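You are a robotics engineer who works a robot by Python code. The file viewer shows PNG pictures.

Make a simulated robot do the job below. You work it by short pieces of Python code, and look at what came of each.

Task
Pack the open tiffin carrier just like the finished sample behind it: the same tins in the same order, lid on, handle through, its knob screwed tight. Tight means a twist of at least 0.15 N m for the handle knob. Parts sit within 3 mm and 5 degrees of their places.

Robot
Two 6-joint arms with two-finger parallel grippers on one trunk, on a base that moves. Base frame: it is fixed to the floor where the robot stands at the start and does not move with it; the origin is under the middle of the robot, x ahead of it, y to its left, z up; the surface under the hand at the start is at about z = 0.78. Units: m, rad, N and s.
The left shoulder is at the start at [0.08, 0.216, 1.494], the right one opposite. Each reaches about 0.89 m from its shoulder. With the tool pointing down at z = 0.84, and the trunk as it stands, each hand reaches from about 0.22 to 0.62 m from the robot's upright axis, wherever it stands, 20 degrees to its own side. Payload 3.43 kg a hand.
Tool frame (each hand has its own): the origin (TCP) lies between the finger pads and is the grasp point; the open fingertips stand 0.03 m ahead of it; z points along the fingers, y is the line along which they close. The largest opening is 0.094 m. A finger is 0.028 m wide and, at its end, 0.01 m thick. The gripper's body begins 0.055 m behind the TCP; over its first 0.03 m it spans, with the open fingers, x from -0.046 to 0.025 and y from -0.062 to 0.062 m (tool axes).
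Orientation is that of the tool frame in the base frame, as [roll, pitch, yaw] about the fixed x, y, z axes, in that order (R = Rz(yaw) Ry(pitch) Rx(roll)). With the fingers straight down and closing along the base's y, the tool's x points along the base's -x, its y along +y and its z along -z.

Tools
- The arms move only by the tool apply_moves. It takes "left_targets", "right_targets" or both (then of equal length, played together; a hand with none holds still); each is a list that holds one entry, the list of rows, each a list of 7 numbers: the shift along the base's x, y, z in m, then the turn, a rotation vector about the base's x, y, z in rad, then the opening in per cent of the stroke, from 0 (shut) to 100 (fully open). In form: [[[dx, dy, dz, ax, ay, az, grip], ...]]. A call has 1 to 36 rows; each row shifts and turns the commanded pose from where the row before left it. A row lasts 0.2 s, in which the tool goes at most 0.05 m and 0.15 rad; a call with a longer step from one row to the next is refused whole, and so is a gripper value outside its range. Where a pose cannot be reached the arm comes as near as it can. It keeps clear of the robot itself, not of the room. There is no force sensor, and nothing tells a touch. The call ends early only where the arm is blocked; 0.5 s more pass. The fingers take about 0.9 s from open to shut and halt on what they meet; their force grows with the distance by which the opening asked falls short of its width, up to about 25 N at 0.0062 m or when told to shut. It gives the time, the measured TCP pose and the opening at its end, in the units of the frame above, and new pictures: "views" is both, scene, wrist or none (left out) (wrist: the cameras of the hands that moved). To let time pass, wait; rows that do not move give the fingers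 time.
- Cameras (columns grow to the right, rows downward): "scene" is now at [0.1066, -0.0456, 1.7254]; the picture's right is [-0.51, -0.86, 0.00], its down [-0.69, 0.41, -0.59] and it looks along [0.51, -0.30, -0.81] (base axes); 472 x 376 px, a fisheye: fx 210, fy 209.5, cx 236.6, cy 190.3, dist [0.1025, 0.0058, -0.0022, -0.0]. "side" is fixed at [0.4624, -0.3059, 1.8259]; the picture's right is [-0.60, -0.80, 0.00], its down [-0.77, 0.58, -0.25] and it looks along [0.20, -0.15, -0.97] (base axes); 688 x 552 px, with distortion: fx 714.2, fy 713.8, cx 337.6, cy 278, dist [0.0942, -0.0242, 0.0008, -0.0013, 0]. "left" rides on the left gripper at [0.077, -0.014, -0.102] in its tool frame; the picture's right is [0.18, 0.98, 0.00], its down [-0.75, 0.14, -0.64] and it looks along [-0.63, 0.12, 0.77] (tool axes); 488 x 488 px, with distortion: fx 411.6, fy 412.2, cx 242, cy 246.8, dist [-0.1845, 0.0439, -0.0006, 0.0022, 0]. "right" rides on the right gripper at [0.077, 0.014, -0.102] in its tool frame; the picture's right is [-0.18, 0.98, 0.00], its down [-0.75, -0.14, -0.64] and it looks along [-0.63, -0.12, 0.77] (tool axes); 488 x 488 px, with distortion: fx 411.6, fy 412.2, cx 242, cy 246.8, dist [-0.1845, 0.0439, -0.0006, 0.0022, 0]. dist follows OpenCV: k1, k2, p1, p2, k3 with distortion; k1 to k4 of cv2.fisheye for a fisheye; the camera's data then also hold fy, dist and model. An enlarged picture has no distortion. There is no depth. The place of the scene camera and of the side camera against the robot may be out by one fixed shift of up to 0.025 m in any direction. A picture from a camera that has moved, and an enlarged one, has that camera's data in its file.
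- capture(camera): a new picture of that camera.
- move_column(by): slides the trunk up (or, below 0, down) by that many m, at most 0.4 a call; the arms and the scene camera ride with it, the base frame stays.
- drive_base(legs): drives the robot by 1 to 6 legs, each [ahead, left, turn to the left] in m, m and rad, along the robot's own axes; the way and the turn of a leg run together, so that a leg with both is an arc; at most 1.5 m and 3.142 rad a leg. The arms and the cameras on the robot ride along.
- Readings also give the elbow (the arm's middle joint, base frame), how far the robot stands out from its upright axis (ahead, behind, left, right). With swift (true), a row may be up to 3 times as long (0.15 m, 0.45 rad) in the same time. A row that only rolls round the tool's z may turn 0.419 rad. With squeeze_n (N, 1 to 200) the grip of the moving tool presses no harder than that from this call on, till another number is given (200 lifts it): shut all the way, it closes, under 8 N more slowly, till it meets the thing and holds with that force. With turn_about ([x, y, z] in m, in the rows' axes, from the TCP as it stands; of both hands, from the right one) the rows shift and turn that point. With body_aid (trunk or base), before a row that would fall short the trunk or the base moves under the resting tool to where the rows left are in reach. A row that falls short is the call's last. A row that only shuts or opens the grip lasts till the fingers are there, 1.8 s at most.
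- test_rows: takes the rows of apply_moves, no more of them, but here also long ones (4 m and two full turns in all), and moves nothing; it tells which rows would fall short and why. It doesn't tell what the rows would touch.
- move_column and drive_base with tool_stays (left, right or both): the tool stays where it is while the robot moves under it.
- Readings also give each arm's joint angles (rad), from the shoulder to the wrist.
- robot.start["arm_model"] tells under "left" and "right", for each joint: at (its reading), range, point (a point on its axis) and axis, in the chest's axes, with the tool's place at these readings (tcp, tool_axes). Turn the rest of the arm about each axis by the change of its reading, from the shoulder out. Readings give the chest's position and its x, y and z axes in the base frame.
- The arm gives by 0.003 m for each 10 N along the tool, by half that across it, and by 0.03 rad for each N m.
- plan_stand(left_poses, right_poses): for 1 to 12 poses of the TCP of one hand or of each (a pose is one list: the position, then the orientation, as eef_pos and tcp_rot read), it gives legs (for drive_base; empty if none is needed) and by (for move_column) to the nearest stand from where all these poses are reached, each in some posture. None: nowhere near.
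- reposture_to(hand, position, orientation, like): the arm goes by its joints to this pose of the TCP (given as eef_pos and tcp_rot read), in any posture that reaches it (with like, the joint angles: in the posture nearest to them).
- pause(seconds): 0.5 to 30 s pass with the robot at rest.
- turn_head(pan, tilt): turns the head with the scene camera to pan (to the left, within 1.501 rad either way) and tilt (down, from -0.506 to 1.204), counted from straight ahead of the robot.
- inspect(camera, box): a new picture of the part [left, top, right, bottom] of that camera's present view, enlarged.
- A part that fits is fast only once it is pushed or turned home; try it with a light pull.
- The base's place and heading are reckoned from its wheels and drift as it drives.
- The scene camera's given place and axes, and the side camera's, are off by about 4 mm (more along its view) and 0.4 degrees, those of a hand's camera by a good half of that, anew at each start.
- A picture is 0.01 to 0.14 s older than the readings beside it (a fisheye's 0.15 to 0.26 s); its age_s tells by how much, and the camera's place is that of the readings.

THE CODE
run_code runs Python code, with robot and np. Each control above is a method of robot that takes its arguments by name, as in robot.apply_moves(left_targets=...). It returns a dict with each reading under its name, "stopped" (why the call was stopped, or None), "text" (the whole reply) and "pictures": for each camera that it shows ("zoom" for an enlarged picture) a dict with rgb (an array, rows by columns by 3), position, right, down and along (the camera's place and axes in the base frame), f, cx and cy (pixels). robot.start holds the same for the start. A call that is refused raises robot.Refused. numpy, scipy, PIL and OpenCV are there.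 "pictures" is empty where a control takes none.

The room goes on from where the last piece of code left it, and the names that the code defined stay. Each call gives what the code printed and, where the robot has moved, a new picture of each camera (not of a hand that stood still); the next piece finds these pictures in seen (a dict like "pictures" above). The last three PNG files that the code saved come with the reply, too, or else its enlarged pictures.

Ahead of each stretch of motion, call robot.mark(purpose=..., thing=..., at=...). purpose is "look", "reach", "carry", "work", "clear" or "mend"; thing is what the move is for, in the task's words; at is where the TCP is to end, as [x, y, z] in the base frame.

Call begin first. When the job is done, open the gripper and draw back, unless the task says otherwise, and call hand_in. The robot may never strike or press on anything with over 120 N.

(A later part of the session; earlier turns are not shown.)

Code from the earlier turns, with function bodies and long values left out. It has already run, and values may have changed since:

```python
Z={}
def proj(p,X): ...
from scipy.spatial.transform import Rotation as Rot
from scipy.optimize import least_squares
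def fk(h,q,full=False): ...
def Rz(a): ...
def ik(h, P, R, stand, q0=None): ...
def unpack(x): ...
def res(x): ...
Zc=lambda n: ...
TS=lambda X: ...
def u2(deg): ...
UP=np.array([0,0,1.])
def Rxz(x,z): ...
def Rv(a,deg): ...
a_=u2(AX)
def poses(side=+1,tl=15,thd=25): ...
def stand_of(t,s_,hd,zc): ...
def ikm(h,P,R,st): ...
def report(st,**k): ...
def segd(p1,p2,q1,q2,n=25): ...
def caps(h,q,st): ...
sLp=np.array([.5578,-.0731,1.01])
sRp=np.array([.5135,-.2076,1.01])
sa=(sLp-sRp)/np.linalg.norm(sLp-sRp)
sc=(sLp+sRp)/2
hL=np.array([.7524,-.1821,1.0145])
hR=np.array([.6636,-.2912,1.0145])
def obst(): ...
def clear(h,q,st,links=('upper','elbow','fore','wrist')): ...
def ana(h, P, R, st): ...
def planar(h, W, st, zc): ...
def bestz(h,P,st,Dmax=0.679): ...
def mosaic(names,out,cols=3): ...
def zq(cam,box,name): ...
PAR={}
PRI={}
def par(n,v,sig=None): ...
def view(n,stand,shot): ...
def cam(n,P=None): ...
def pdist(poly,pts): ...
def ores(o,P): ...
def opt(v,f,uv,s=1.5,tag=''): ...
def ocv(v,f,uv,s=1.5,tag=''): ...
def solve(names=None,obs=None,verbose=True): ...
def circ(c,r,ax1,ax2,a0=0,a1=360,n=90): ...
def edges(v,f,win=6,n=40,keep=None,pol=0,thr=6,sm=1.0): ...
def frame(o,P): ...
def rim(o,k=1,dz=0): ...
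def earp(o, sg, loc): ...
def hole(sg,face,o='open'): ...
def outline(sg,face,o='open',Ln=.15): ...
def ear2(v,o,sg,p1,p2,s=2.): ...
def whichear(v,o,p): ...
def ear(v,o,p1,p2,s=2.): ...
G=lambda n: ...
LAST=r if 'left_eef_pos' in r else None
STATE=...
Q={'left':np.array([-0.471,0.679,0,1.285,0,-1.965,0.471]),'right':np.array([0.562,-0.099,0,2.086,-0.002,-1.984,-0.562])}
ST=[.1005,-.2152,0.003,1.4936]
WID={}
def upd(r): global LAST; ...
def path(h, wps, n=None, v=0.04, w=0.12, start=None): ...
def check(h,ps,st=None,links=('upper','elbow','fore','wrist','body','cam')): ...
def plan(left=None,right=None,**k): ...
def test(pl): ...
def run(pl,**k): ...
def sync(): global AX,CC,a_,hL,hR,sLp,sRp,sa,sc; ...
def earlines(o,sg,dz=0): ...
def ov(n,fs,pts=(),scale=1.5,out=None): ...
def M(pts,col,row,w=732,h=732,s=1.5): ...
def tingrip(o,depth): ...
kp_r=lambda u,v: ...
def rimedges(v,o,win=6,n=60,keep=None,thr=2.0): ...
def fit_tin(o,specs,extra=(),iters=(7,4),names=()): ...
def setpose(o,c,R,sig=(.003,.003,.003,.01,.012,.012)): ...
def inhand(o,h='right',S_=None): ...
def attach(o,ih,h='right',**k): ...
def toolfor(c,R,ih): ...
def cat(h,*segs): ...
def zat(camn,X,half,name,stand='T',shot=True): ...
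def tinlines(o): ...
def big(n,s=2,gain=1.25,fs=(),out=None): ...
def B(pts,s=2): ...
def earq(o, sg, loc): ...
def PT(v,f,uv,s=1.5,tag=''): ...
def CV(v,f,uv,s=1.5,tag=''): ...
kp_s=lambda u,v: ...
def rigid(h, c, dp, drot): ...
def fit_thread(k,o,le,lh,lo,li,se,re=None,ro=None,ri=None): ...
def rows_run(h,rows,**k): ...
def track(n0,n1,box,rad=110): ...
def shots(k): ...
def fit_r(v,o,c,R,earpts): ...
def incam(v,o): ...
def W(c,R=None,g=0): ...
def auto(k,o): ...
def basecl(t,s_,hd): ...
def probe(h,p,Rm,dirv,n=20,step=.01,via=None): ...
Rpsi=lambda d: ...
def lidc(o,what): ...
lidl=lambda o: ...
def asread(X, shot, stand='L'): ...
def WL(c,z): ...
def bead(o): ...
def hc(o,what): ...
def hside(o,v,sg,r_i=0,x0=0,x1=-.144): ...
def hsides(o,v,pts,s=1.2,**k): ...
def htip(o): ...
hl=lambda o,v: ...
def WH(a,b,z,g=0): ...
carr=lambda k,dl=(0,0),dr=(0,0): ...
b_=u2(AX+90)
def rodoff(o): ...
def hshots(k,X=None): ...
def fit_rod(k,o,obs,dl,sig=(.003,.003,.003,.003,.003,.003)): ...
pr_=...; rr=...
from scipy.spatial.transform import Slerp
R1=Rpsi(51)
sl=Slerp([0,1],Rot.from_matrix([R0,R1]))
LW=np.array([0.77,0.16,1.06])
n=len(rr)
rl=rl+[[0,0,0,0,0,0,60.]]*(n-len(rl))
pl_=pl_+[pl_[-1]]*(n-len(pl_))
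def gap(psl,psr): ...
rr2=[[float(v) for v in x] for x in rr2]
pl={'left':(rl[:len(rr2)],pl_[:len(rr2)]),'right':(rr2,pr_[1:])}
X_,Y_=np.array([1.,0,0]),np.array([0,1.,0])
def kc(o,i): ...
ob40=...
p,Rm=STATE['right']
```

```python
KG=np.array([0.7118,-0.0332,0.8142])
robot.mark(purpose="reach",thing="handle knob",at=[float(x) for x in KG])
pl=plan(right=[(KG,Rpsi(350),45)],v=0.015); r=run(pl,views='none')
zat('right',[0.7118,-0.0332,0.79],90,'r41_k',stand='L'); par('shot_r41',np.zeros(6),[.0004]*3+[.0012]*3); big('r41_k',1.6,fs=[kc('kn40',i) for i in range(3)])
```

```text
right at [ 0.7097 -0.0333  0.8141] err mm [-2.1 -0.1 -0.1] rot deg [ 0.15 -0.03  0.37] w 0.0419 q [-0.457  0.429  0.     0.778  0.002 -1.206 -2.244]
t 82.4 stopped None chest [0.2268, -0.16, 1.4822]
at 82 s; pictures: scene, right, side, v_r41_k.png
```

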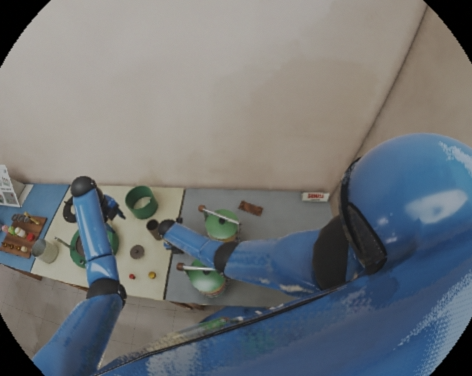

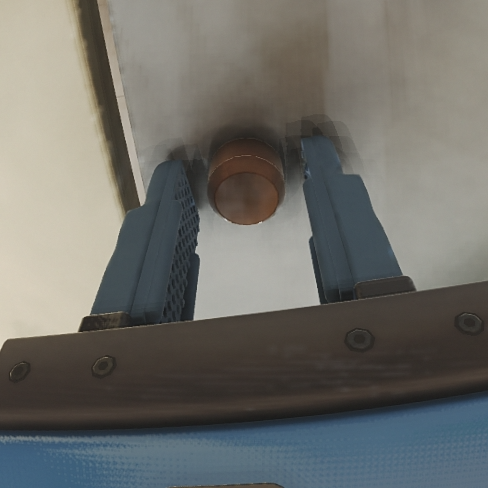

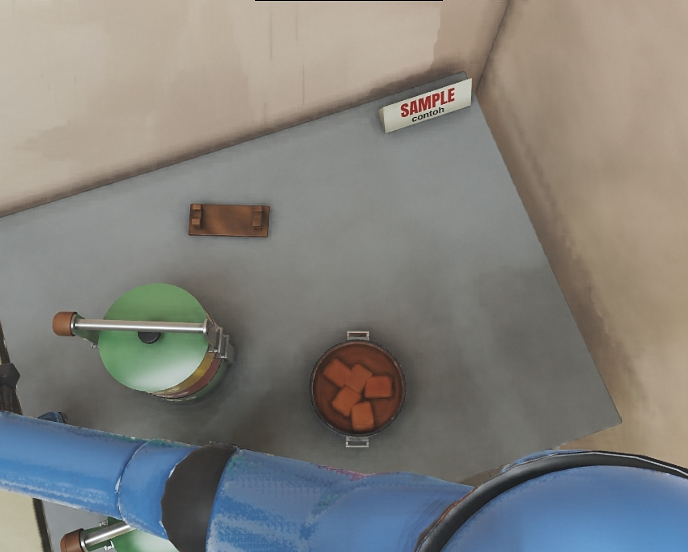

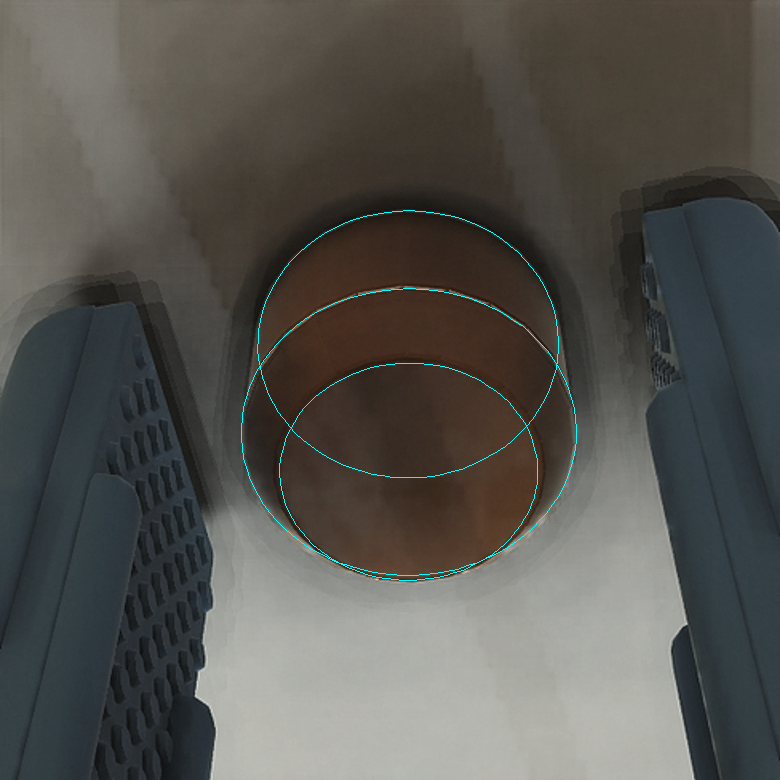

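```python
ob41=[CV('r41_k',kc('kn40',0),B([(408,211),(350,222),(470,225),(300,252),(520,257)],1.6),tag='bot'),
CV('r41_k',kc('kn40',1),B([(408,287),(363,292),(452,290),(320,308),(497,308),(282,335),(535,335),(242,432),(577,432),(408,581)],1.6),tag='mid'),
CV('r41_k',kc('kn40',2),B([(408,359),(277,470),(541,470)],1.6),s=3,tag='top')]
solve(['kn40','knd','shot_r41'],ob40+ob41)
p,Rm=STATE['right']; print('tool frame',Rm.T@(asread(PAR['kn40'],'r41')-p), 'm_right',PAR['m_right'],PRI['m_right'])
def toolpt(n,X):   # a point given in the tool's frame -> pixel in picture n
    c=cam(n); z=Z[n]; A=np.stack([z['right'],z['down'],z['along']],1); m=PAR['m_right']
    q=dict(z); A2=A@Rot.from_rotvec(m[3:]).as_matrix(); q.update(position=z['position']+A@m[:3],right=A2[:,0],down=A2[:,1],along=A2[:,2])
    return proj(q,p+np.atleast_2d(X)@Rm.T)
w=WID['right']/2
for y in(-w,w):
    print(np.round((toolpt('r41_k',[[.014,y,.03],[.007,y,.03],[0,y,.03],[-.007,y,.03],[-.014,y,.03]])+.5)*1.6-.5))
```

```text
cost 8.8 n 59
  kn40 [ 0.7093 -0.0323  0.7803] +- [0.0008 0.0003 0.0018]
  knd [0.0137 0.0141 0.0105 0.0147 0.02  ] +- [0.0003 0.0002 0.0001 0.0007 0.0007]
  shot_r41 [-0.0001  0.     -0.     -0.0001 -0.0002  0.    ] +- [0.0002 0.0002 0.0004 0.0011 0.0011 0.0012]
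r40_k:bot 0.5 | r40_k:mid 1.2 | r40_k:top 0.4 | r41_k:bot 0.8 | r41_k:mid 1.2 | r41_k:top 1.7
tool frame [ 0.002  -0.0004  0.0338] m_right [-0.0009 -0.0004 -0.0003  0.0017 -0.003  -0.001 ] (array([0., 0., 0., 0., 0., 0.]), array([0.0014, 0.0014, 0.0022, 0.0022, 0.0022, 0.0022]))
[[148. 293.]
 [169. 363.]
 [190. 430.]
 [209. 493.]
 [228. 553.]]
[[636. 208.]
 [644. 284.]
 [651. 355.]
 [658. 423.]
 [665. 486.]]
at 82 s; pictures: none, as the robot has not moved
```

```python
d=Rm@np.array([0.0020,-0.0003,0]); rows_run('right',[[d[0],d[1],0,0,0,-0.005,45]],views='none')
zat('right',[0.7118,-0.0332,0.79],90,'r42_k',stand='L'); big('r42_k',1.6,fs=[kc('kn40',i) for i in range(3)])
p,Rm=STATE['right']; print('tool frame',Rm.T@(asread(PAR['kn40'],'r42')-p))
```

```text
right [ 0.7142 -0.0347  0.8165] rpy [-3.141, 0.001, -0.176] w 0.0419 q [-0.454  0.436  0.     0.768  0.002 -1.203 -2.239] t 83.3 stopped None
tool frame [-0.0027 -0.0011  0.0362]
at 83 s; pictures: scene, side, v_r42_k.png
```

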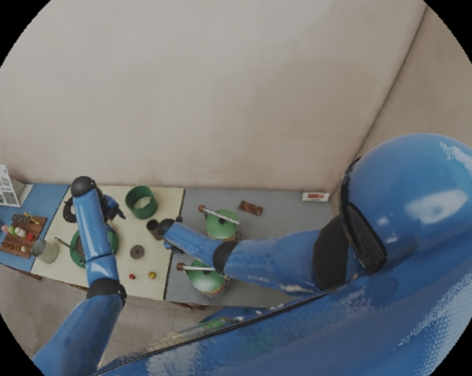

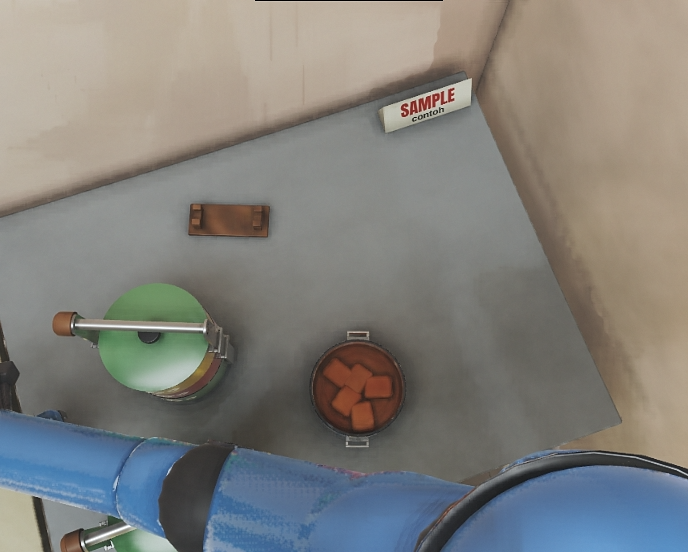

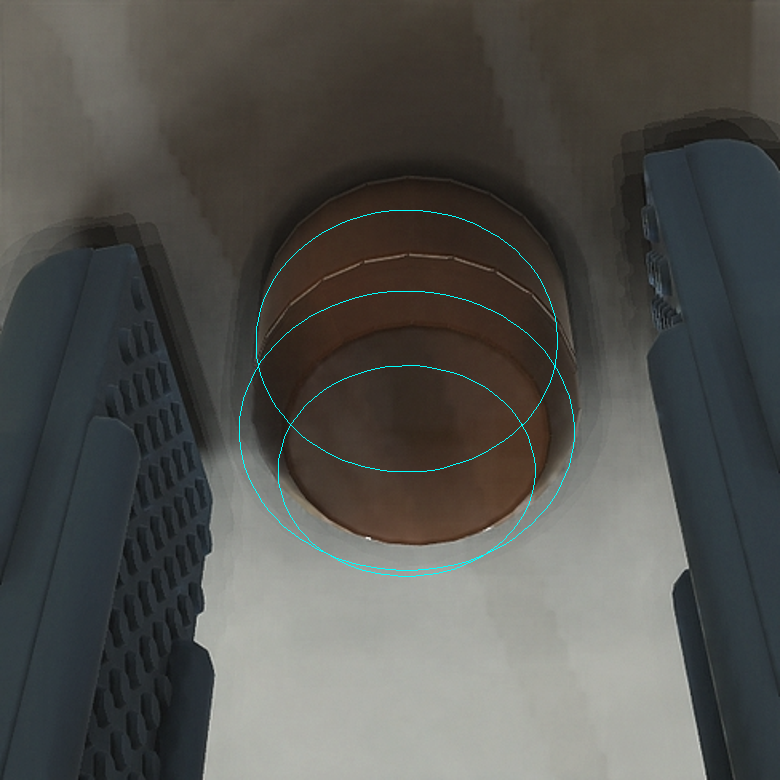

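```python
rows_run('right',[[0,0,0,0,0,0,0]],views='none',squeeze_n=200)
zq('right',[155,90,335,270],'r43_k'); view('r43_k','L','r43'); big('r43_k',1.6)
```

```text
right [ 0.7138 -0.0336  0.8148] rpy [-3.141, 0.001, -0.176] w 0.0267 q [-0.454  0.438  0.     0.764  0.002 -1.203 -2.239] t 84.5 stopped None
at 85 s; pictures: scene, right, side, v_r43_k.png
```

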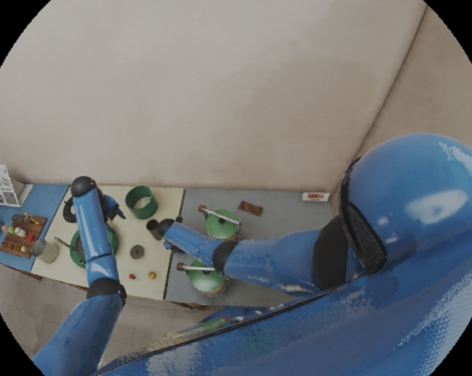

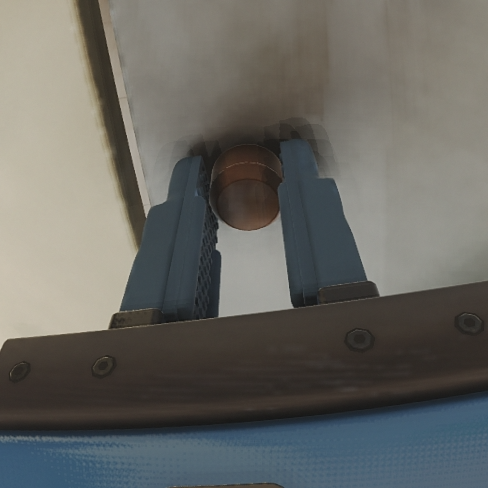

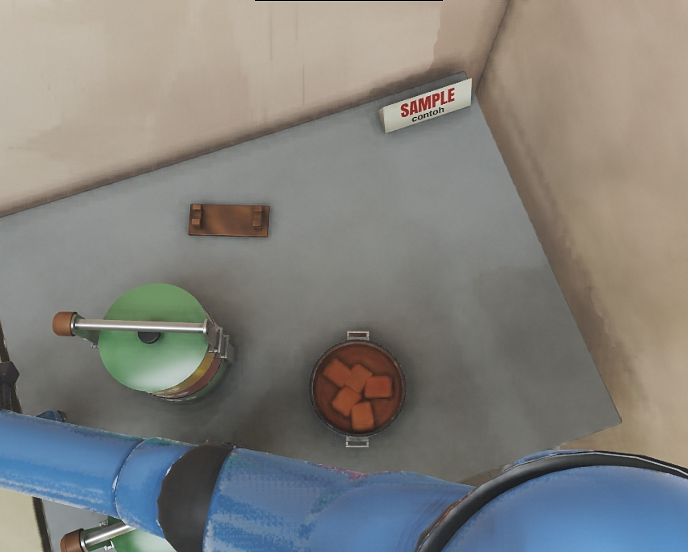

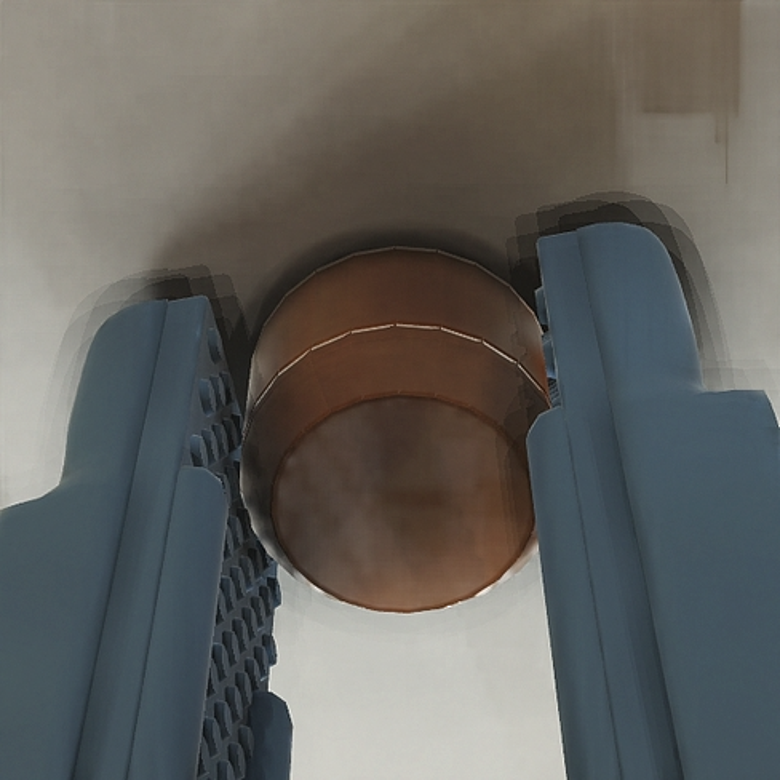

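```python
par('shot_r43',np.zeros(6),[1e-5]*6); par('kn43',PAR['kn40'],[.01,.01,.0015])
ob43=[CV('r43_k',kc('kn43',0),B([(400,247),(355,253),(443,253),(317,271),(485,268),(283,298),(520,297),(262,330)],1.6),tag='bot'),
CV('r43_k',kc('kn43',1),B([(397,325),(352,331),(440,328),(310,348),(483,341),(277,375),(518,363),(253,410),(240,470)],1.6),tag='mid'),
CV('r43_k',kc('kn43',2),B([(400,395),(272,505),(405,611),(330,420),(480,415)],1.6),s=2,tag='top')]
solve(['kn43'],ob43)
p,Rm=STATE['right']; KIH=Rm.T@(asread(PAR['kn43'],'r43')-p); print('in hand',KIH)
Rs=Rxz(UP,a_)
Rroll=lambda t:Rs@Rot.from_rotvec([0,0,t]).as_matrix()
for s in(0.036,0.05,0.07):
    for t in(0,-2,-4):
        q,e,m=ik('right',hR-a_*s+[.004,.002,0],Rroll(t),ST,np.array([0.96,-0.34,0,1.59,1.57,-1.59,1.25+t])); print(s,t,np.round(q,2),round(e,5),round(m,2),clear('right',q,ST,('upper','elbow','fore','wrist','body','cam')))
P_,R_,pts=fk('right',q,True); print(np.round([Rz(ST[2])@x+[ST[0],ST[1],ST[3]] for x in pts],3))
print({k:v for k,v in LAST.items() if 'stand' in k or 'elbow' in k})
```

```text
cost 4.0 n 25
  kn43 [ 0.7084 -0.0324  0.7787] +- [0.0004 0.0002 0.0009]
r43_k:bot 0.6 | r43_k:mid 0.8 | r43_k:top 1.8
in hand [-0.003   0.0001  0.0361]
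0.036 0 [ 0.96 -0.35  0.    1.66  1.57 -1.57  1.31] 0.0 0.43 (np.float64(0.060926970334135924), 'body-uR')
0.036 -2 [ 0.96 -0.35  0.    1.66  1.57 -1.57 -0.69] 0.0 0.43 (np.float64(0.061421864346013696), 'body-uR')
0.036 -4 [ 0.96 -0.35  0.    1.66  1.57 -1.57 -2.69] 0.0 0.31 (np.float64(0.061128948428494895), 'body-uR')
0.05 0 [ 1.03 -0.35  0.    1.66  1.55 -1.64  1.31] 0.0 0.37 (np.float64(0.07492573091718731), 'body-uR')
0.05 -2 [ 1.03 -0.35  0.    1.66  1.55 -1.64 -0.69] 0.0 0.37 (np.float64(0.07536355452323863), 'body-uR')
0.05 -4 [ 1.03 -0.35  0.    1.66  1.55 -1.64 -2.69] 0.0 0.31 (np.float64(0.07510436416730343), 'body-uR')
0.07 0 [ 1.12 -0.34  0.    1.65  1.53 -1.73  1.3 ] 0.0 0.28 (np.float64(0.09492439227411585), 'body-uR')
0.07 -2 [ 1.12 -0.34  0.    1.65  1.53 -1.73 -0.7 ] 0.0 0.28 (np.float64(0.09530026198251536), 'body-uR')
0.07 -4 [ 1.12 -0.34  0.    1.65  1.53 -1.73 -2.7 ] 0.0 0.28 (np.float64(0.09507770494399322), 'body-uR')
[[ 0.361 -0.347  1.584]
 [ 0.361 -0.347  1.482]
 [ 0.337 -0.319  1.38 ]
 [ 0.303 -0.281  1.129]
 [ 0.361 -0.347  1.067]
 [ 0.499 -0.504  1.01 ]
 [ 0.543 -0.45   1.011]]
{'left_elbow': [0.4628, 0.1103, 1.192], 'right_elbow': [0.4999, -0.2198, 1.1694], 'stands out': [0.69, 0.39, 0.324, 0.342]}
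at 85 s; pictures: none, as the robot has not moved
```

```python
def toolcam(n,h='right'):
    # camera of picture n in the tool frame; needs tool pose of that shot
    p,Rm=TP[n]; z=Z[n]; A=np.stack([z['right'],z['down'],z['along']],1); m=PAR['m_'+h]
    A2=Rm.T@A@Rot.from_rotvec(m[3:]).as_matrix(); q=dict(z); q.update(position=Rm.T@(z['position']+A@m[:3]-p),right=A2[:,0],down=A2[:,1],along=A2[:,2]); return q
TP={'r43_k':STATE['right']}
c43=toolcam('r43_k'); print(c43['position'],c43['along'])
def kfit(c,obs,z=None,d=None):
    d=PAR['knd'] if d is None else d
    def f(x):
        zz=x[2] if z is None else z
        return np.concatenate([pdist(proj(c,circ([x[0],x[1],zz-[0,d[3],d[4]][i]],d[i],X_,Y_)),uv) for i,uv in obs])
    s=least_squares(f,[0,0,.034],x_scale=.001); return np.round(s.x*1e3,2),round(float(np.sqrt(np.mean(s.fun**2))),2)
o43=[(i,o['uv']) for i,o in enumerate(ob43)]
for z in(None,.033,.034,.035,.036): print(z,kfit(c43,o43,z))
w=WID['right']/2
for y in(-w,w):
    print(np.round((proj(c43,np.array([[.014,y,.03],[0,y,.03],[-.014,y,.03]]))+.5)*1.6-.5))
print(Z['r41_k']['position'],Z['r42_k']['position'],Z['r43_k']['position'])
```

```text
[ 0.0762  0.0136 -0.102 ] [-0.6299 -0.1233  0.7667]
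None (array([-3.1 ,  0.09, 36.32]), 1.03)
0.033 (array([-1.41,  0.51, 34.  ]), 1.8)
0.034 (array([-1.92,  0.39, 34.  ]), 1.46)
0.035 (array([-2.43,  0.25, 34.  ]), 1.19)
0.036 (array([-2.94,  0.13, 34.  ]), 1.04)
[[208. 273.]
 [247. 416.]
 [282. 543.]]
[[525. 218.]
 [547. 367.]
 [566. 500.]]
[ 0.7841 -0.06    0.9183] [ 0.788  -0.0626  0.9166] [ 0.7857 -0.0611  0.9167]
at 85 s; pictures: none, as the robot has not moved
```

```python
KIH=np.array([-.0004,.0003,.034])
OFFR=np.array([.004,.002,0])
T0=-4.15
PS=hR-a_*(0.0015+0.0106+0.034+0.025)+OFFR
qS=ik('right',PS,Rroll(T0),ST,np.array([1.1,-0.34,0,1.65,1.53,-1.73,-2.8]))[0]; print(PS,qS)
def wfk(h,q):
    P,R=fk(h,q); Rc=Rz(ST[2]); return Rc@P+[ST[0],ST[1],ST[3]],Rc@R
R0=STATE['right'][1]; R1=Rroll(T0); slr=Slerp([0,1],Rot.from_matrix([R0,R1])); print('turn',np.linalg.norm(Rot.from_matrix(R1@R0.T).as_rotvec()))
print(np.round(R1,2))
for f in np.linspace(0,1,6): print(np.round(f,1),np.round(slr(f).as_matrix()[:,2],2),np.round(slr(f).as_matrix()[:,0],2))
ob0=obst()
print(sLp,sRp,sc)
```

```text
[ 0.6281 -0.3467  1.0105] [ 1.1266 -0.3443  0.      1.6519  1.526  -1.7351 -2.8458]
turn 1.8349396924745847
[[ 0.65 -0.41  0.63]
 [-0.54  0.34  0.77]
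 [-0.53 -0.85  0.  ]]
0.0 [-0.  0. -1.] [ 0.98 -0.18 -0.  ]
0.2 [ 0.07  0.31 -0.95] [ 0.94 -0.33 -0.04]
0.4 [ 0.19  0.57 -0.8 ] [ 0.88 -0.46 -0.12]
0.6 [ 0.34  0.75 -0.57] [ 0.8  -0.54 -0.24]
0.8 [ 0.49  0.82 -0.29] [ 0.72 -0.57 -0.39]
1.0 [ 0.63  0.77 -0.  ] [ 0.65 -0.54 -0.53]
[ 0.5597 -0.0733  1.0105] [ 0.5158 -0.2091  1.0093] [ 0.5377 -0.1412  1.0099]
at 85 s; pictures: none, as the robot has not moved
```

```python
CCw=np.array([0.7152,-0.2377,0])
def obst():
    return dict(sh=(sLp+sa*.015,sRp-sa*.015,.016),sb=(sc*[1,1,0]+[0,0,.8],sc*[1,1,0]+[0,0,.925],.075),uL=(hL*[1,1,0]+[0,0,.8],hL+[0,0,.003],.011),uR=(hR*[1,1,0]+[0,0,.8],hR+[0,0,.003],.011),
      ch=(hL+a_*.012,hR-a_*.008,.012),cb=(CCw+[0,0,.8],CCw+[0,0,.925],.075),blue=(np.array([.526,-.405,.78]),np.array([.526,-.405,.79]),.08),cup=(np.array([.816,.062,.78]),np.array([.816,.062,.87]),.035))
_caps0=globals().get('_caps0',caps)
def caps(h,q,st):
    c=_caps0(h,q,st); P,R=fk(h,q); Rc=Rz(st[2]); P=Rc@P+[st[0],st[1],st[3]]; R=Rc@R
    c['f1']=(P+R@[0,.02,-.05],P+R@[0,.018,.022],.014); c['f2']=(P+R@[0,-.02,-.05],P+R@[0,-.018,.022],.014); return c
ALL=('upper','elbow','fore','wrist','body','cam','f1','f2')
def detail(h,ps,links=ALL):
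    q=Q[h].copy()
    for i,(p,R) in enumerate(ps):
        q,e,m=ik(h,p,R,ST,q); c=clear(h,q,ST,links); print(i,np.round(p,3),np.round(q[[0,1,3,4,5,6]],2),'e%.4f m%.2f c%.3f %s'%(e,m,*c))
S=lambda f:slr(f).as_matrix()
wr=[((0.712,-0.036,0.88),S(0),0),((0.70,-0.05,1.00),S(.15),0),((0.665,-0.13,1.06),S(.5),0),((0.62,-0.29,1.05),S(.88),0),(PS,S(1),0)]
rr,pr_=path('right',wr); detail('right',pr_)
```

```text
0 [ 0.714 -0.034  0.833] [-0.46  0.41  0.87  0.   -1.28 -2.24] e0.0000 m0.73 c0.038 fore-sh
1 [ 0.713 -0.035  0.867] [-0.46  0.36  1.07  0.   -1.42 -2.24] e0.0000 m0.59 c0.044 fore-sh
2 [ 0.71  -0.038  0.909] [-0.44  0.29  1.29  0.04 -1.55 -2.23] e0.0000 m0.46 c0.047 fore-sh
3 [ 0.706 -0.042  0.955] [-0.41  0.23  1.51  0.09 -1.65 -2.2 ] e0.0000 m0.36 c0.050 fore-sh
4 [ 0.702 -0.048  0.992] [-0.39  0.19  1.68  0.14 -1.7  -2.17] e0.0000 m0.30 c0.055 fore-sh
5 [ 0.697 -0.055  1.012] [-0.35  0.13  1.8   0.21 -1.69 -2.13] e0.0000 m0.31 c0.060 fore-sh
6 [ 0.691 -0.067  1.028] [-0.3   0.07  1.91  0.28 -1.66 -2.1 ] e0.0000 m0.35 c0.068 fore-sh
7 [ 0.684 -0.081  1.042] [-0.25 -0.01  2.01  0.36 -1.6  -2.09] e0.0000 m0.40 c0.075 cam-uL
8 [ 0.677 -0.098  1.053] [-0.18 -0.09  2.09  0.44 -1.54 -2.09] e0.0000 m0.47 c0.075 cam-ch
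9 [ 0.67  -0.117  1.059] [-0.1  -0.17  2.15  0.54 -1.46 -2.12] e0.0000 m0.42 c0.069 cam-ch
10 [ 0.663 -0.136  1.06 ] [-0.   -0.26  2.18  0.65 -1.37 -2.18] e0.0000 m0.39 c0.058 cam-ch
11 [ 0.653 -0.159  1.06 ] [ 0.12 -0.34  2.19  0.79 -1.3  -2.28] e0.0000 m0.38 c0.042 cam-uR
12 [ 0.643 -0.186  1.059] [ 0.27 -0.42  2.18  0.95 -1.29 -2.41] e0.0000 m0.38 c0.033 cam-ch
13 [ 0.633 -0.215  1.057] [ 0.45 -0.47  2.15  1.11 -1.34 -2.55] e0.0000 m0.41 c0.040 cam-ch
14 [ 0.625 -0.245  1.055] [ 0.65 -0.49  2.1   1.25 -1.44 -2.66] e0.0000 m0.34 c0.050 f1-cb
15 [ 0.621 -0.276  1.052] [ 0.84 -0.48  2.02  1.35 -1.56 -2.73] e0.0000 m0.27 c0.036 f1-ch
16 [ 0.621 -0.306  1.044] [ 0.99 -0.45  1.91  1.44 -1.66 -2.77] e0.0000 m0.24 c0.018 f1-ch
17 [ 0.625 -0.332  1.023] [ 1.09 -0.38  1.75  1.5  -1.71 -2.82] e0.0000 m0.18 c0.009 f1-ch
18 [ 0.628 -0.347  1.011] [ 1.13 -0.34  1.65  1.53 -1.74 -2.85] e0.0000 m0.16 c0.015 f1-ch
at 85 s; pictures: none, as the robot has not moved
```

```python
PS=hR-a_*(0.0015+0.0106+0.034+0.028)+OFFR
wr=[((0.712,-0.036,0.88),S(0),0),((0.70,-0.05,1.00),S(.15),0),((0.66,-0.13,1.065),S(.5),0),((0.61,-0.29,1.06),S(.86),0),(PS,S(1),0)]
rr,pr_=path('right',wr,n=21)
OFFL=np.array([.0025,-.001,0])
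HG=hL+a_*0.0125+OFFL; HG[2]=1.023; HA=HG+[0,0,.040]
rl,pl_=path('left',[((0.785,-0.02,1.068),None,60),(HA+[0,0.01,0.002],Rpsi(50.6),60),(HA,Rpsi(50.6),60)],n=12)
k=len(rr)-len(rl); rl=[[0,0,0,0,0,0,60.]]*k+rl; pl_=[STATE['left']]*k+pl_
pl={'left':(rl,pl_),'right':(rr,pr_)}
detail('right',pr_[10:]); detail('left',pl_[k:]); print([(float(a),b) for a,b in gap(pl_,pr_)]); print(np.abs(np.array(rl)[:,:3]).max(0))
print(robot.test_rows(left_targets=[rl],right_targets=[rr])['text'])
```

```text
0 [ 0.666 -0.116  1.063] [-0.11 -0.18  2.17  0.53 -1.47 -2.1 ] e0.0000 m0.40 c0.075 cam-ch
1 [ 0.659 -0.133  1.065] [-0.02 -0.26  2.2   0.63 -1.39 -2.16] e0.0000 m0.37 c0.065 cam-ch
2 [ 0.649 -0.155  1.065] [ 0.08 -0.34  2.22  0.75 -1.33 -2.24] e0.0000 m0.35 c0.051 cam-uR
3 [ 0.639 -0.18   1.064] [ 0.22 -0.42  2.22  0.89 -1.3  -2.36] e0.0000 m0.35 c0.042 cam-ch
4 [ 0.628 -0.208  1.064] [ 0.4  -0.48  2.2   1.05 -1.34 -2.5 ] e0.0000 m0.36 c0.044 body-sh
5 [ 0.619 -0.237  1.063] [ 0.6  -0.51  2.16  1.18 -1.44 -2.62] e0.0000 m0.38 c0.049 body-sh
6 [ 0.612 -0.265  1.062] [ 0.8  -0.51  2.11  1.29 -1.56 -2.69] e0.0000 m0.31 c0.051 f1-ch
7 [ 0.61  -0.292  1.06 ] [ 0.95 -0.49  2.03  1.37 -1.67 -2.73] e0.0000 m0.27 c0.039 f1-ch
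8 [ 0.614 -0.317  1.045] [ 1.06 -0.44  1.9   1.44 -1.72 -2.77] e0.0000 m0.23 c0.022 f1-ch
9 [ 0.621 -0.338  1.023] [ 1.12 -0.38  1.74  1.5  -1.74 -2.82] e0.0000 m0.18 c0.014 f1-ch
10 [ 0.626 -0.349  1.011] [ 1.14 -0.34  1.65  1.52 -1.75 -2.85] e0.0000 m0.16 c0.018 f1-ch
0 [0.773 0.146 1.061] [-0.12  0.55  1.37  0.   -1.92 -2.4 ] e0.0000 m0.09 c0.137 f1-cup
1 [0.777 0.119 1.063] [-0.17  0.55  1.37  0.   -1.92 -2.35] e0.0000 m0.09 c0.130 f1-cup
2 [0.78  0.087 1.065] [-0.23  0.56  1.37  0.   -1.92 -2.29] e0.0000 m0.08 c0.126 f1-cup
3 [0.783 0.056 1.066] [-0.29  0.57  1.36  0.   -1.92 -2.23] e0.0000 m0.09 c0.128 f1-cup
4 [0.784 0.024 1.067] [-0.35  0.58  1.34  0.   -1.92 -2.17] e0.0000 m0.09 c0.134 f2-cup
5 [ 0.785 -0.008  1.068] [-0.41  0.59  1.32  0.   -1.91 -2.12] e0.0000 m0.10 c0.134 f1-ch
6 [ 0.784 -0.039  1.068] [-0.47  0.6   1.3   0.   -1.9  -2.06] e0.0000 m0.11 c0.104 f1-ch
7 [ 0.781 -0.072  1.068] [-0.53  0.62  1.27  0.   -1.89 -2.  ] e0.0000 m0.12 c0.073 f1-ch
8 [ 0.777 -0.105  1.067] [-0.58  0.63  1.24  0.   -1.87 -1.94] e0.0000 m0.13 c0.044 f1-ch
9 [ 0.773 -0.136  1.066] [-0.64  0.65  1.2   0.   -1.85 -1.89] e0.0000 m0.15 c0.020 f1-ch
10 [ 0.772 -0.161  1.065] [-0.68  0.68  1.15  0.   -1.83 -1.85] e0.0000 m0.18 c0.011 f1-ch
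11 [ 0.772 -0.173  1.063] [-0.7   0.7   1.11  0.   -1.81 -1.83] e0.0000 m0.20 c0.008 f2-ch
[(0.125, 'fing-wrist'), (0.118, 'body-wrist'), (0.112, 'fing-body'), (0.111, 'fing-body'), (0.119, 'body-body'), (0.121, 'body-body'), (0.134, 'body-body'), (0.152, 'body-body'), (0.167, 'fore-body'), (0.175, 'fore-body'), (0.176, 'fing-fing'), (0.167, 'fing-fing'), (0.163, 'fing-fing'), (0.164, 'fing-fing'), (0.167, 'fing-fing'), (0.169, 'fing-fing'), (0.168, 'fing-fing'), (0.161, 'fing-fing'), (0.151, 'fing-fing'), (0.143, 'fing-fing'), (0.141, 'fing-fing')]
[0.0043 0.0326 0.0021]
right hand would fall short: row 15, 16, 17, 18, 19, 20, 21 (row 15: the arm would meet the robot's body; short by 0.013 m and 0.052 rad; the last pose is in reach with the trunk moved by -0.65 m; with body_aid the robot looks for a place from which the rows are in reach)
at 85 s; pictures: scene, side
```

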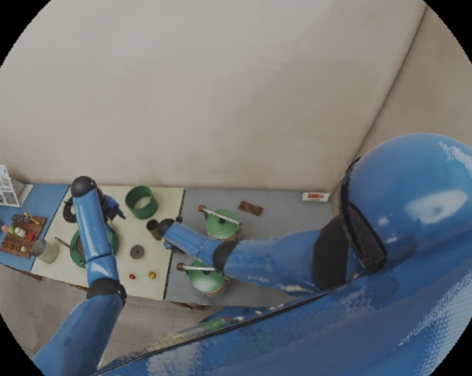

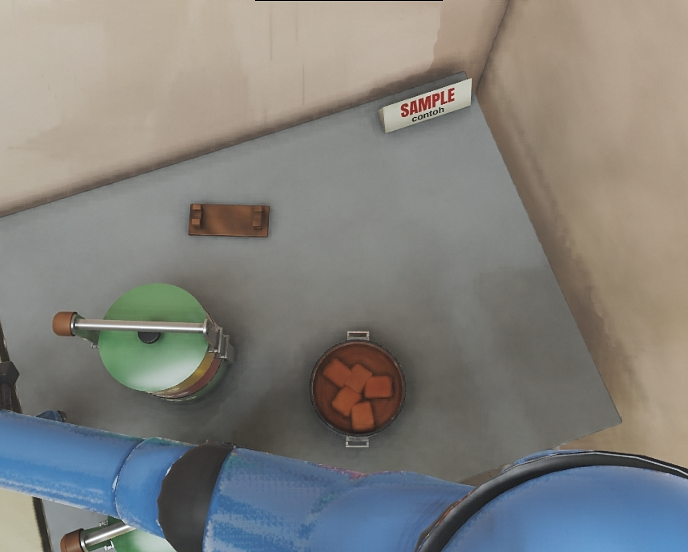

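```python
eul=lambda R:[float(x) for x in Rot.from_matrix(R).as_euler('xyz')]
pose=lambda p,R:[float(x) for x in p]+eul(R)
PF=hR-a_*(0.0015+0.034)+OFFR
r=robot.plan_stand(left_poses=[pose(HA,Rpsi(50.6)),pose(HG,Rpsi(50.6))],right_poses=[pose(PS-a_*.02,Rroll(T0)),pose(PS,Rroll(T0)),pose(PF,Rroll(-2)),pose(PF,Rroll(0)),pose(PF,Rroll(1.5))]); print(r['text'])
print(robot.start['stands out'],robot.start['robot x, y, heading'])
def elb(h,q):
    return fk(h,q,True)[2][3]
for i in(12,13,14,15):
    q=ik('right',*pr_[i],ST,np.array([.3,-.4,0,2.2,1,-1.3,-2.4]))[0]; print(i+1,np.round(q,2),np.round(elb('right',q),3))
for back,left,turn in[(0,0,0),(.05,0,0),(.1,0,0),(0,0,-.3),(.03,0,-.3),(.05,0,-.2),(.05,0,-.4),(.05,.05,0),(.0,.08,0),(0.08,0,-.3)]:
    xy=np.array(ST[:2])+Rz(ST[2])[:2,:2]@[-back,left]; st=[xy[0],xy[1],ST[2]+turn,ST[3]]
    q,e,m=ik('right',PS,Rroll(T0),st,qS); ql,el,ml=ik('left',HG,Rpsi(50.6),st,np.array([-0.7,0.7,0,1.11,0,-1.81,-1.83]))
    print(back,left,turn,np.round(q,2),round(e,4),np.round(elb('right',q),3),'| L',np.round(ql,2),round(el,4),np.round(clear('left',ql,st)[0],3))
```

```text
code103:4: UserWarning: Gimbal lock detected. Setting third angle to zero since it is not possible to uniquely determine all angles.
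  r=robot.plan_stand(left_poses=[pose(HA,Rpsi(50.6)),pose(HG,Rpsi(50.6))],right_poses=[pose(PS-a_*.02,Rroll(T0)),pose(PS,Rroll(T0)),pose(PF,Rroll(-2)),pose(PF,Rroll(0)),pose(PF,Rroll(1.5))]); print(r['text'])
legs: [[-0.075, -0.075, 0.0], [0.0, 0.0, -0.262]]
by: 0.0
[0.634, 0.332, 0.31, 0.441] [0.0002, -0.0032, -0.0]
13 [ 0.08 -0.34  0.    2.22  0.75 -1.33 -2.24] [-0.006 -0.208 -0.354]
14 [ 0.22 -0.42  0.    2.22  0.89 -1.3  -2.36] [-0.031 -0.19  -0.346]
15 [ 0.4  -0.48  0.    2.2   1.05 -1.34 -2.5 ] [-0.044 -0.163 -0.339]
16 [ 0.6  -0.51  0.    2.16  1.18 -1.44 -2.62] [-0.04  -0.134 -0.334]
0 0 0 [ 1.14 -0.34  0.    1.65  1.52 -1.75 -2.85] 0.0 [ 0.043 -0.136 -0.354] | L [-0.7   0.69  0.    1.    0.   -1.69 -1.83] 0.0 0.057
0.05 0 0 [ 0.95 -0.28  0.    1.6   1.57 -1.56 -2.83] 0.0 [ 0.043 -0.164 -0.359] | L [-0.65  0.88  0.    0.65  0.   -1.53 -1.88] 0.0 0.057
0.1 0 0 [ 0.79 -0.19  0.    1.53  1.61 -1.41 -2.81] 0.0 [ 0.057 -0.192 -0.363] | L [-0.6   1.09  0.    0.22  0.   -1.26 -1.92] 0.0158 0.061
0 0 -0.3 [ 0.55 -0.28  0.    1.6   1.6  -1.47 -2.83] 0.0 [ 0.025 -0.182 -0.358] | L [-0.43  0.47  0.    1.39 -0.   -1.85 -1.8 ] 0.0 0.057
0.03 0 -0.3 [ 0.46 -0.22  0.    1.56  1.62 -1.38 -2.82] 0.0 [ 0.04  -0.196 -0.361] | L [-0.39  0.54  0.    1.27 -0.   -1.81 -1.84] 0.0 0.057
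0.05 0 -0.2 [ 0.58 -0.22  0.    1.56  1.61 -1.4  -2.82] 0.0 [ 0.042 -0.191 -0.361] | L [-0.46  0.67  0.    1.04 -0.   -1.71 -1.86] 0.0 0.057
0.05 0 -0.4 [ 0.26 -0.14  0.    1.48  1.64 -1.28 -2.82] 0.0 [ 0.068 -0.212 -0.364] | L [-0.26  0.51  0.    1.31 -0.   -1.82 -1.86] 0.0 0.057
0.05 0.05 0 [ 1.05 -0.17  0.    1.51  1.55 -1.66 -2.81] 0.0 [ 0.068 -0.195 -0.363] | L [-0.71  1.09  0.    0.22  0.   -1.28 -1.82] 0.0096 0.06
0.0 0.08 0 [ 1.26 -0.15  0.    1.49  1.5  -1.86 -2.82] 0.0 [ 0.075 -0.2   -0.364] | L [-0.8   1.02  0.    0.36  0.   -1.38 -1.73] 0.0 0.057
0.08 0 -0.3 [ 0.35 -0.12  0.    1.46  1.64 -1.27 -2.82] 0.0 [ 0.073 -0.213 -0.364] | L [-0.33  0.67  0.    1.04 -0.   -1.71 -1.89] 0.0 0.057
at 85 s; pictures: scene, side
```

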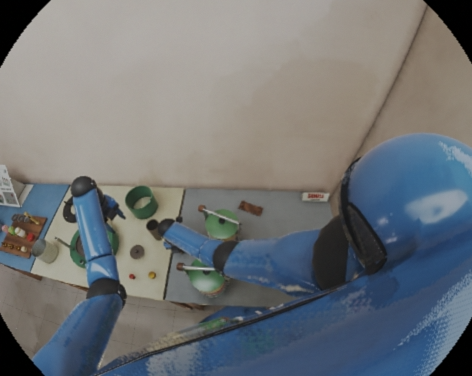

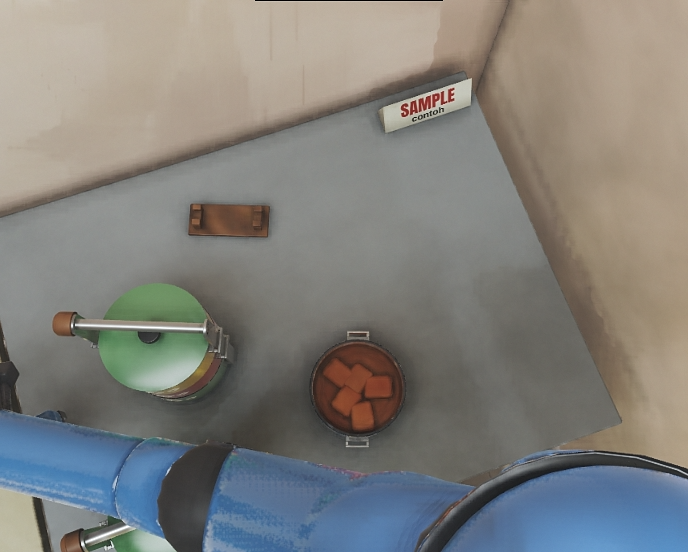

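```python
LEG=[-0.08,0,-0.3]
def stand_at(t):
    th=LEG[2]*t; d=np.array([np.sin(th)/LEG[2],(1-np.cos(th))/LEG[2]])*LEG[0]
    xy=np.array(ST[:2])+Rz(ST[2])[:2,:2]@d; return [xy[0],xy[1],ST[2]+th,ST[3]]
def carry(p,R,s0,s1):
    D=Rz(s1[2]-s0[2]); return D@(np.array(p)-[s0[0],s0[1],0])+[s1[0],s1[1],0],D@R
S1=stand_at(1); print(S1)
R1v=carry(PS,R1,S1,ST)[1]; slv=Slerp([0,1],Rot.from_matrix([R0,R1v]))
WA=np.array([0.70,-0.04,1.065])
rA,pA=path('right',[((0.713,-0.035,0.87),R0,0),(WA,slv(.35).as_matrix(),0)]); detail('right',pA)
qA=check('right',pA)
for t in(0,.25,.5,.75,1):
    st=stand_at(max(t,1e-6)); print(t,np.round(carry(*pA[-1],ST,st)[0],3),clear('right',qA,st,ALL),np.round(carry(*STATE['left'],ST,st)[0],3),clear('left',Q['left'],st,ALL))
sB=carry(*pA[-1],ST,S1); slb=Slerp([0,1],Rot.from_matrix([sB[1],R1]))
rB,pB=path('right',[((0.61,-0.30,1.06),slb(.72).as_matrix(),0),(PS,R1,0)],start=sB)
q=qA.copy()
for p,R in pB:
    q,e,m=ik('right',p,R,S1,q); print(np.round(p,3),np.round(q,2),round(e,4),np.round(elb('right',q),3),clear('right',q,S1,ALL))
# the same, seen from the present stand, for the robot's own test
seq=[carry(p,R,S1,ST) for p,R in pB+[(PF,Rroll(T0+1.4)),(PF,Rroll(T0+2.8)),(PF,Rroll(T0+4.2)),(PF,Rroll(T0+5.6))]]
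rows=list(rA); p0,Rp=pA[-1]
for p,R in seq: rows.append([float(x) for x in np.r_[p-p0,Rot.from_matrix(R@Rp.T).as_rotvec(),0]]); p0,Rp=p,R
print(len(rows),robot.test_rows(right_targets=[rows])['text'])
```

```text
[np.float64(0.1475633152908558), np.float64(-0.16956197136162476), -0.030999999999999972, 1.4822]
0 [ 0.714 -0.034  0.832] [-0.46  0.41  0.87  0.   -1.28 -2.24] e0.0000 m0.73 c0.038 fore-sh
1 [ 0.713 -0.035  0.865] [-0.46  0.36  1.05  0.   -1.41 -2.24] e0.0000 m0.59 c0.044 fore-sh
2 [ 0.712 -0.036  0.903] [-0.42  0.29  1.28  0.07 -1.51 -2.24] e0.0000 m0.50 c0.045 fore-sh
3 [ 0.71  -0.037  0.941] [-0.39  0.23  1.47  0.16 -1.57 -2.22] e0.0000 m0.44 c0.047 cam-ch
4 [ 0.708 -0.038  0.979] [-0.35  0.19  1.62  0.24 -1.61 -2.19] e0.0000 m0.39 c0.052 cam-ch
5 [ 0.705 -0.039  1.017] [-0.32  0.16  1.76  0.33 -1.64 -2.15] e0.0000 m0.36 c0.059 fore-sh
6 [ 0.702 -0.04   1.048] [-0.29  0.14  1.86  0.4  -1.66 -2.1 ] e0.0000 m0.35 c0.065 fore-sh
7 [ 0.7   -0.04   1.065] [-0.28  0.13  1.91  0.44 -1.67 -2.08] e0.0000 m0.34 c0.067 fore-sh
right 8 rows; ik err 0.0000 margin 0.34 clear 0.038 fore-sh q end [-0.28  0.13  0.    1.91  0.44 -1.67 -2.08]
0 [ 0.7   -0.04   1.065] (np.float64(0.06747044599867717), 'fore-sh') [0.771 0.16  1.06 ] (np.float64(0.14350186319629035), 'f1-cup')
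0.25 [ 0.688 -0.08   1.065] (np.float64(0.08540170811782942), 'fore-sh') [0.774 0.114 1.06 ] (np.float64(0.12738273451172596), 'f1-cup')
0.5 [ 0.673 -0.12   1.065] (np.float64(0.07945794814766567), 'f1-cb') [0.773 0.067 1.06 ] (np.float64(0.12378861345597753), 'f1-cup')
0.75 [ 0.656 -0.158  1.065] (np.float64(0.06273021888178311), 'f1-cb') [0.77  0.021 1.06 ] (np.float64(0.1322203960792814), 'f2-cup')
1 [ 0.635 -0.195  1.065] (np.float64(0.05843747333114628), 'f1-cb') [ 0.762 -0.025  1.06 ] (np.float64(0.10849967570252586), 'f1-ch')
[ 0.631 -0.201  1.065] [-0.25  0.09  0.    1.94  0.48 -1.63 -2.08] 0.0 [ 0.148 -0.198 -0.357] (np.float64(0.059550321593863656), 'f1-cb')
[ 0.624 -0.212  1.065] [-0.19  0.03  0.    1.98  0.56 -1.56 -2.1 ] 0.0 [ 0.127 -0.207 -0.361] (np.float64(0.06128189776585226), 'f1-cb')
[ 0.618 -0.227  1.065] [-0.12 -0.03  0.    2.    0.67 -1.49 -2.15] 0.0 [ 0.104 -0.213 -0.363] (np.float64(0.06275513757262861), 'f1-cb')
[ 0.614 -0.242  1.064] [-0.04 -0.09  0.    2.    0.78 -1.42 -2.21] 0.0 [ 0.085 -0.215 -0.364] (np.float64(0.06162396810136313), 'f1-ch')
[ 0.612 -0.257  1.063] [ 0.04 -0.13  0.    1.98  0.91 -1.36 -2.28] 0.0 [ 0.07  -0.215 -0.364] (np.float64(0.05480695374261339), 'f1-ch')
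[ 0.61  -0.273  1.062] [ 0.12 -0.16  0.    1.94  1.04 -1.32 -2.35] 0.0 [ 0.06  -0.213 -0.364] (np.float64(0.046842956416534576), 'f1-ch')
[ 0.61  -0.29   1.061] [ 0.19 -0.18  0.    1.89  1.17 -1.3  -2.43] 0.0 [ 0.053 -0.21  -0.363] (np.float64(0.03922972934202239), 'f1-ch')
[ 0.61  -0.307  1.058] [ 0.26 -0.18  0.    1.83  1.3  -1.29 -2.52] 0.0 [ 0.051 -0.208 -0.363] (np.float64(0.03241866580523585), 'f1-ch')
[ 0.615 -0.325  1.042] [ 0.32 -0.17  0.    1.7   1.45 -1.28 -2.63] 0.0 [ 0.057 -0.208 -0.363] (np.float64(0.01992657237951834), 'f1-ch')
[ 0.622 -0.34   1.021] [ 0.36 -0.13  0.    1.54  1.57 -1.29 -2.75] 0.0 [ 0.07  -0.212 -0.364] (np.float64(0.01463572581785778), 'f1-ch')
[ 0.626 -0.349  1.011] [ 0.38 -0.1   0.    1.45  1.63 -1.3  -2.82] 0.0 [ 0.079 -0.215 -0.364] (np.float64(0.017515708611829477), 'f1-ch')
23 every row is in reach
at 85 s; pictures: scene, side
```

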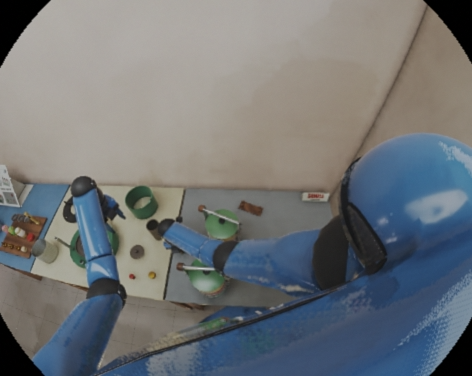

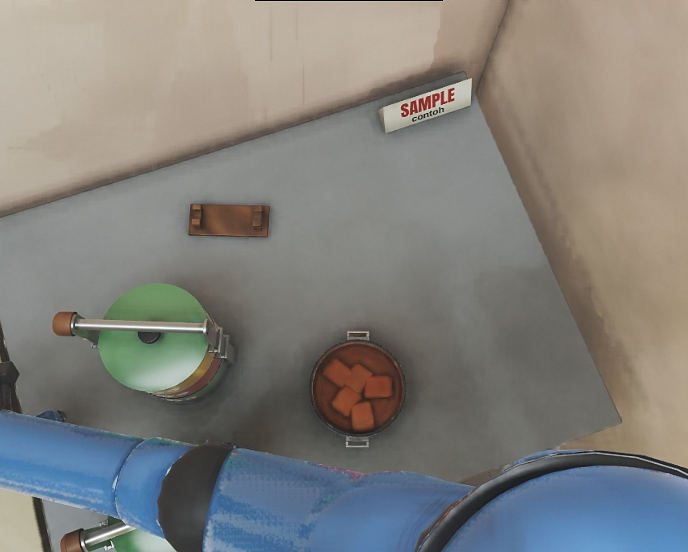

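```python
robot.mark(purpose="carry",thing="handle knob",at=[float(x) for x in PS])
r=run({'right':(rA,pA)},views='none')
if r['stopped'] is None and abs(WID['right']-0.0267)<0.001:
    r=upd(robot.drive_base(legs=[LEG])); print(r['stopped'],r['robot x, y, heading'],ST,STATE['left'][0],STATE['right'][0],r['time_s'])
```

```text
right at [ 0.6993 -0.0398  1.0628] err mm [-0.7  0.2 -2.2] rot deg [ 0.24  0.08 -0.22] w 0.0267 q [-0.272  0.12   0.     1.92   0.442 -1.662 -2.075]
t 86.6 stopped None chest [0.2269, -0.1599, 1.4821]
None [0.15, -0.1706, -0.022] [0.1463, -0.1716, -0.022, 1.4819] [ 0.7613 -0.024   1.0625] [ 0.6357 -0.1947  1.0652] 88.4
at 88 s; pictures: scene, right, left, side
```

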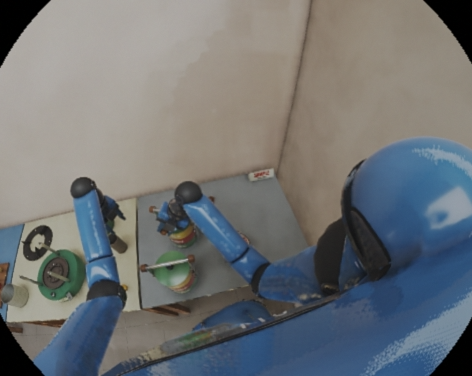

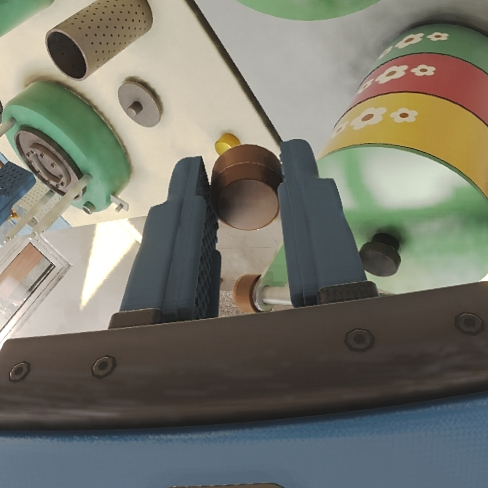

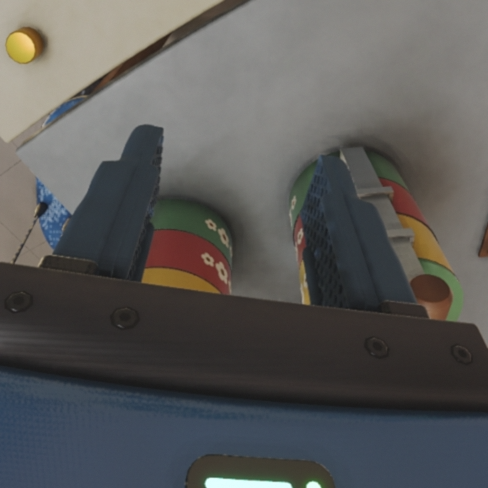

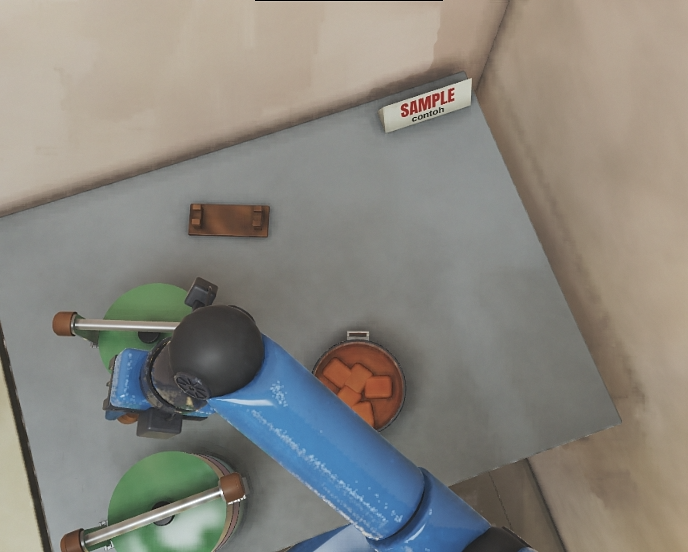

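```python
par('odo_N',PAR['odo_L'],[.005,.005,.01])
zq('left',[350,215,488,353],'l44_h'); view('l44_h','N','l44')
zq('right',[200,180,440,420],'r44_s'); view('r44_s','N','r44')
ends=lambda c,r:(lambda P:circ(c,r,b_,UP))
headc=[ends(hL+a_*(.0015+.0204),.0105),ends(hL+a_*(.0015+.015),.0138),ends(hL+a_*.0015,.0138)]
big('l44_h',1.6,fs=headc)
big('r44_s',1.6,fs=[lambda P:circ(sc*[1,1,0]+[0,0,.982],.0115,X_,Y_),lambda P:circ(sLp+sa*.0015,.0138,np.cross(UP,sa),UP)])
zat('side',[0.68,-0.24,1.05],110,'s44_a'); p,Rm=STATE['right']
big('s44_a',1.4,fs=[lambda P:np.array([p+Rm@[0,0,.034],p+Rm@[0,0,-.102],p+Rm@[.077,.014,-.102],p+Rm@[.11,.014,-.115]]),lambda P:np.array([hL,hR])])
```

```text
at 88 s; pictures: v_l44_h.png, v_r44_s.png, v_s44_a.png
```

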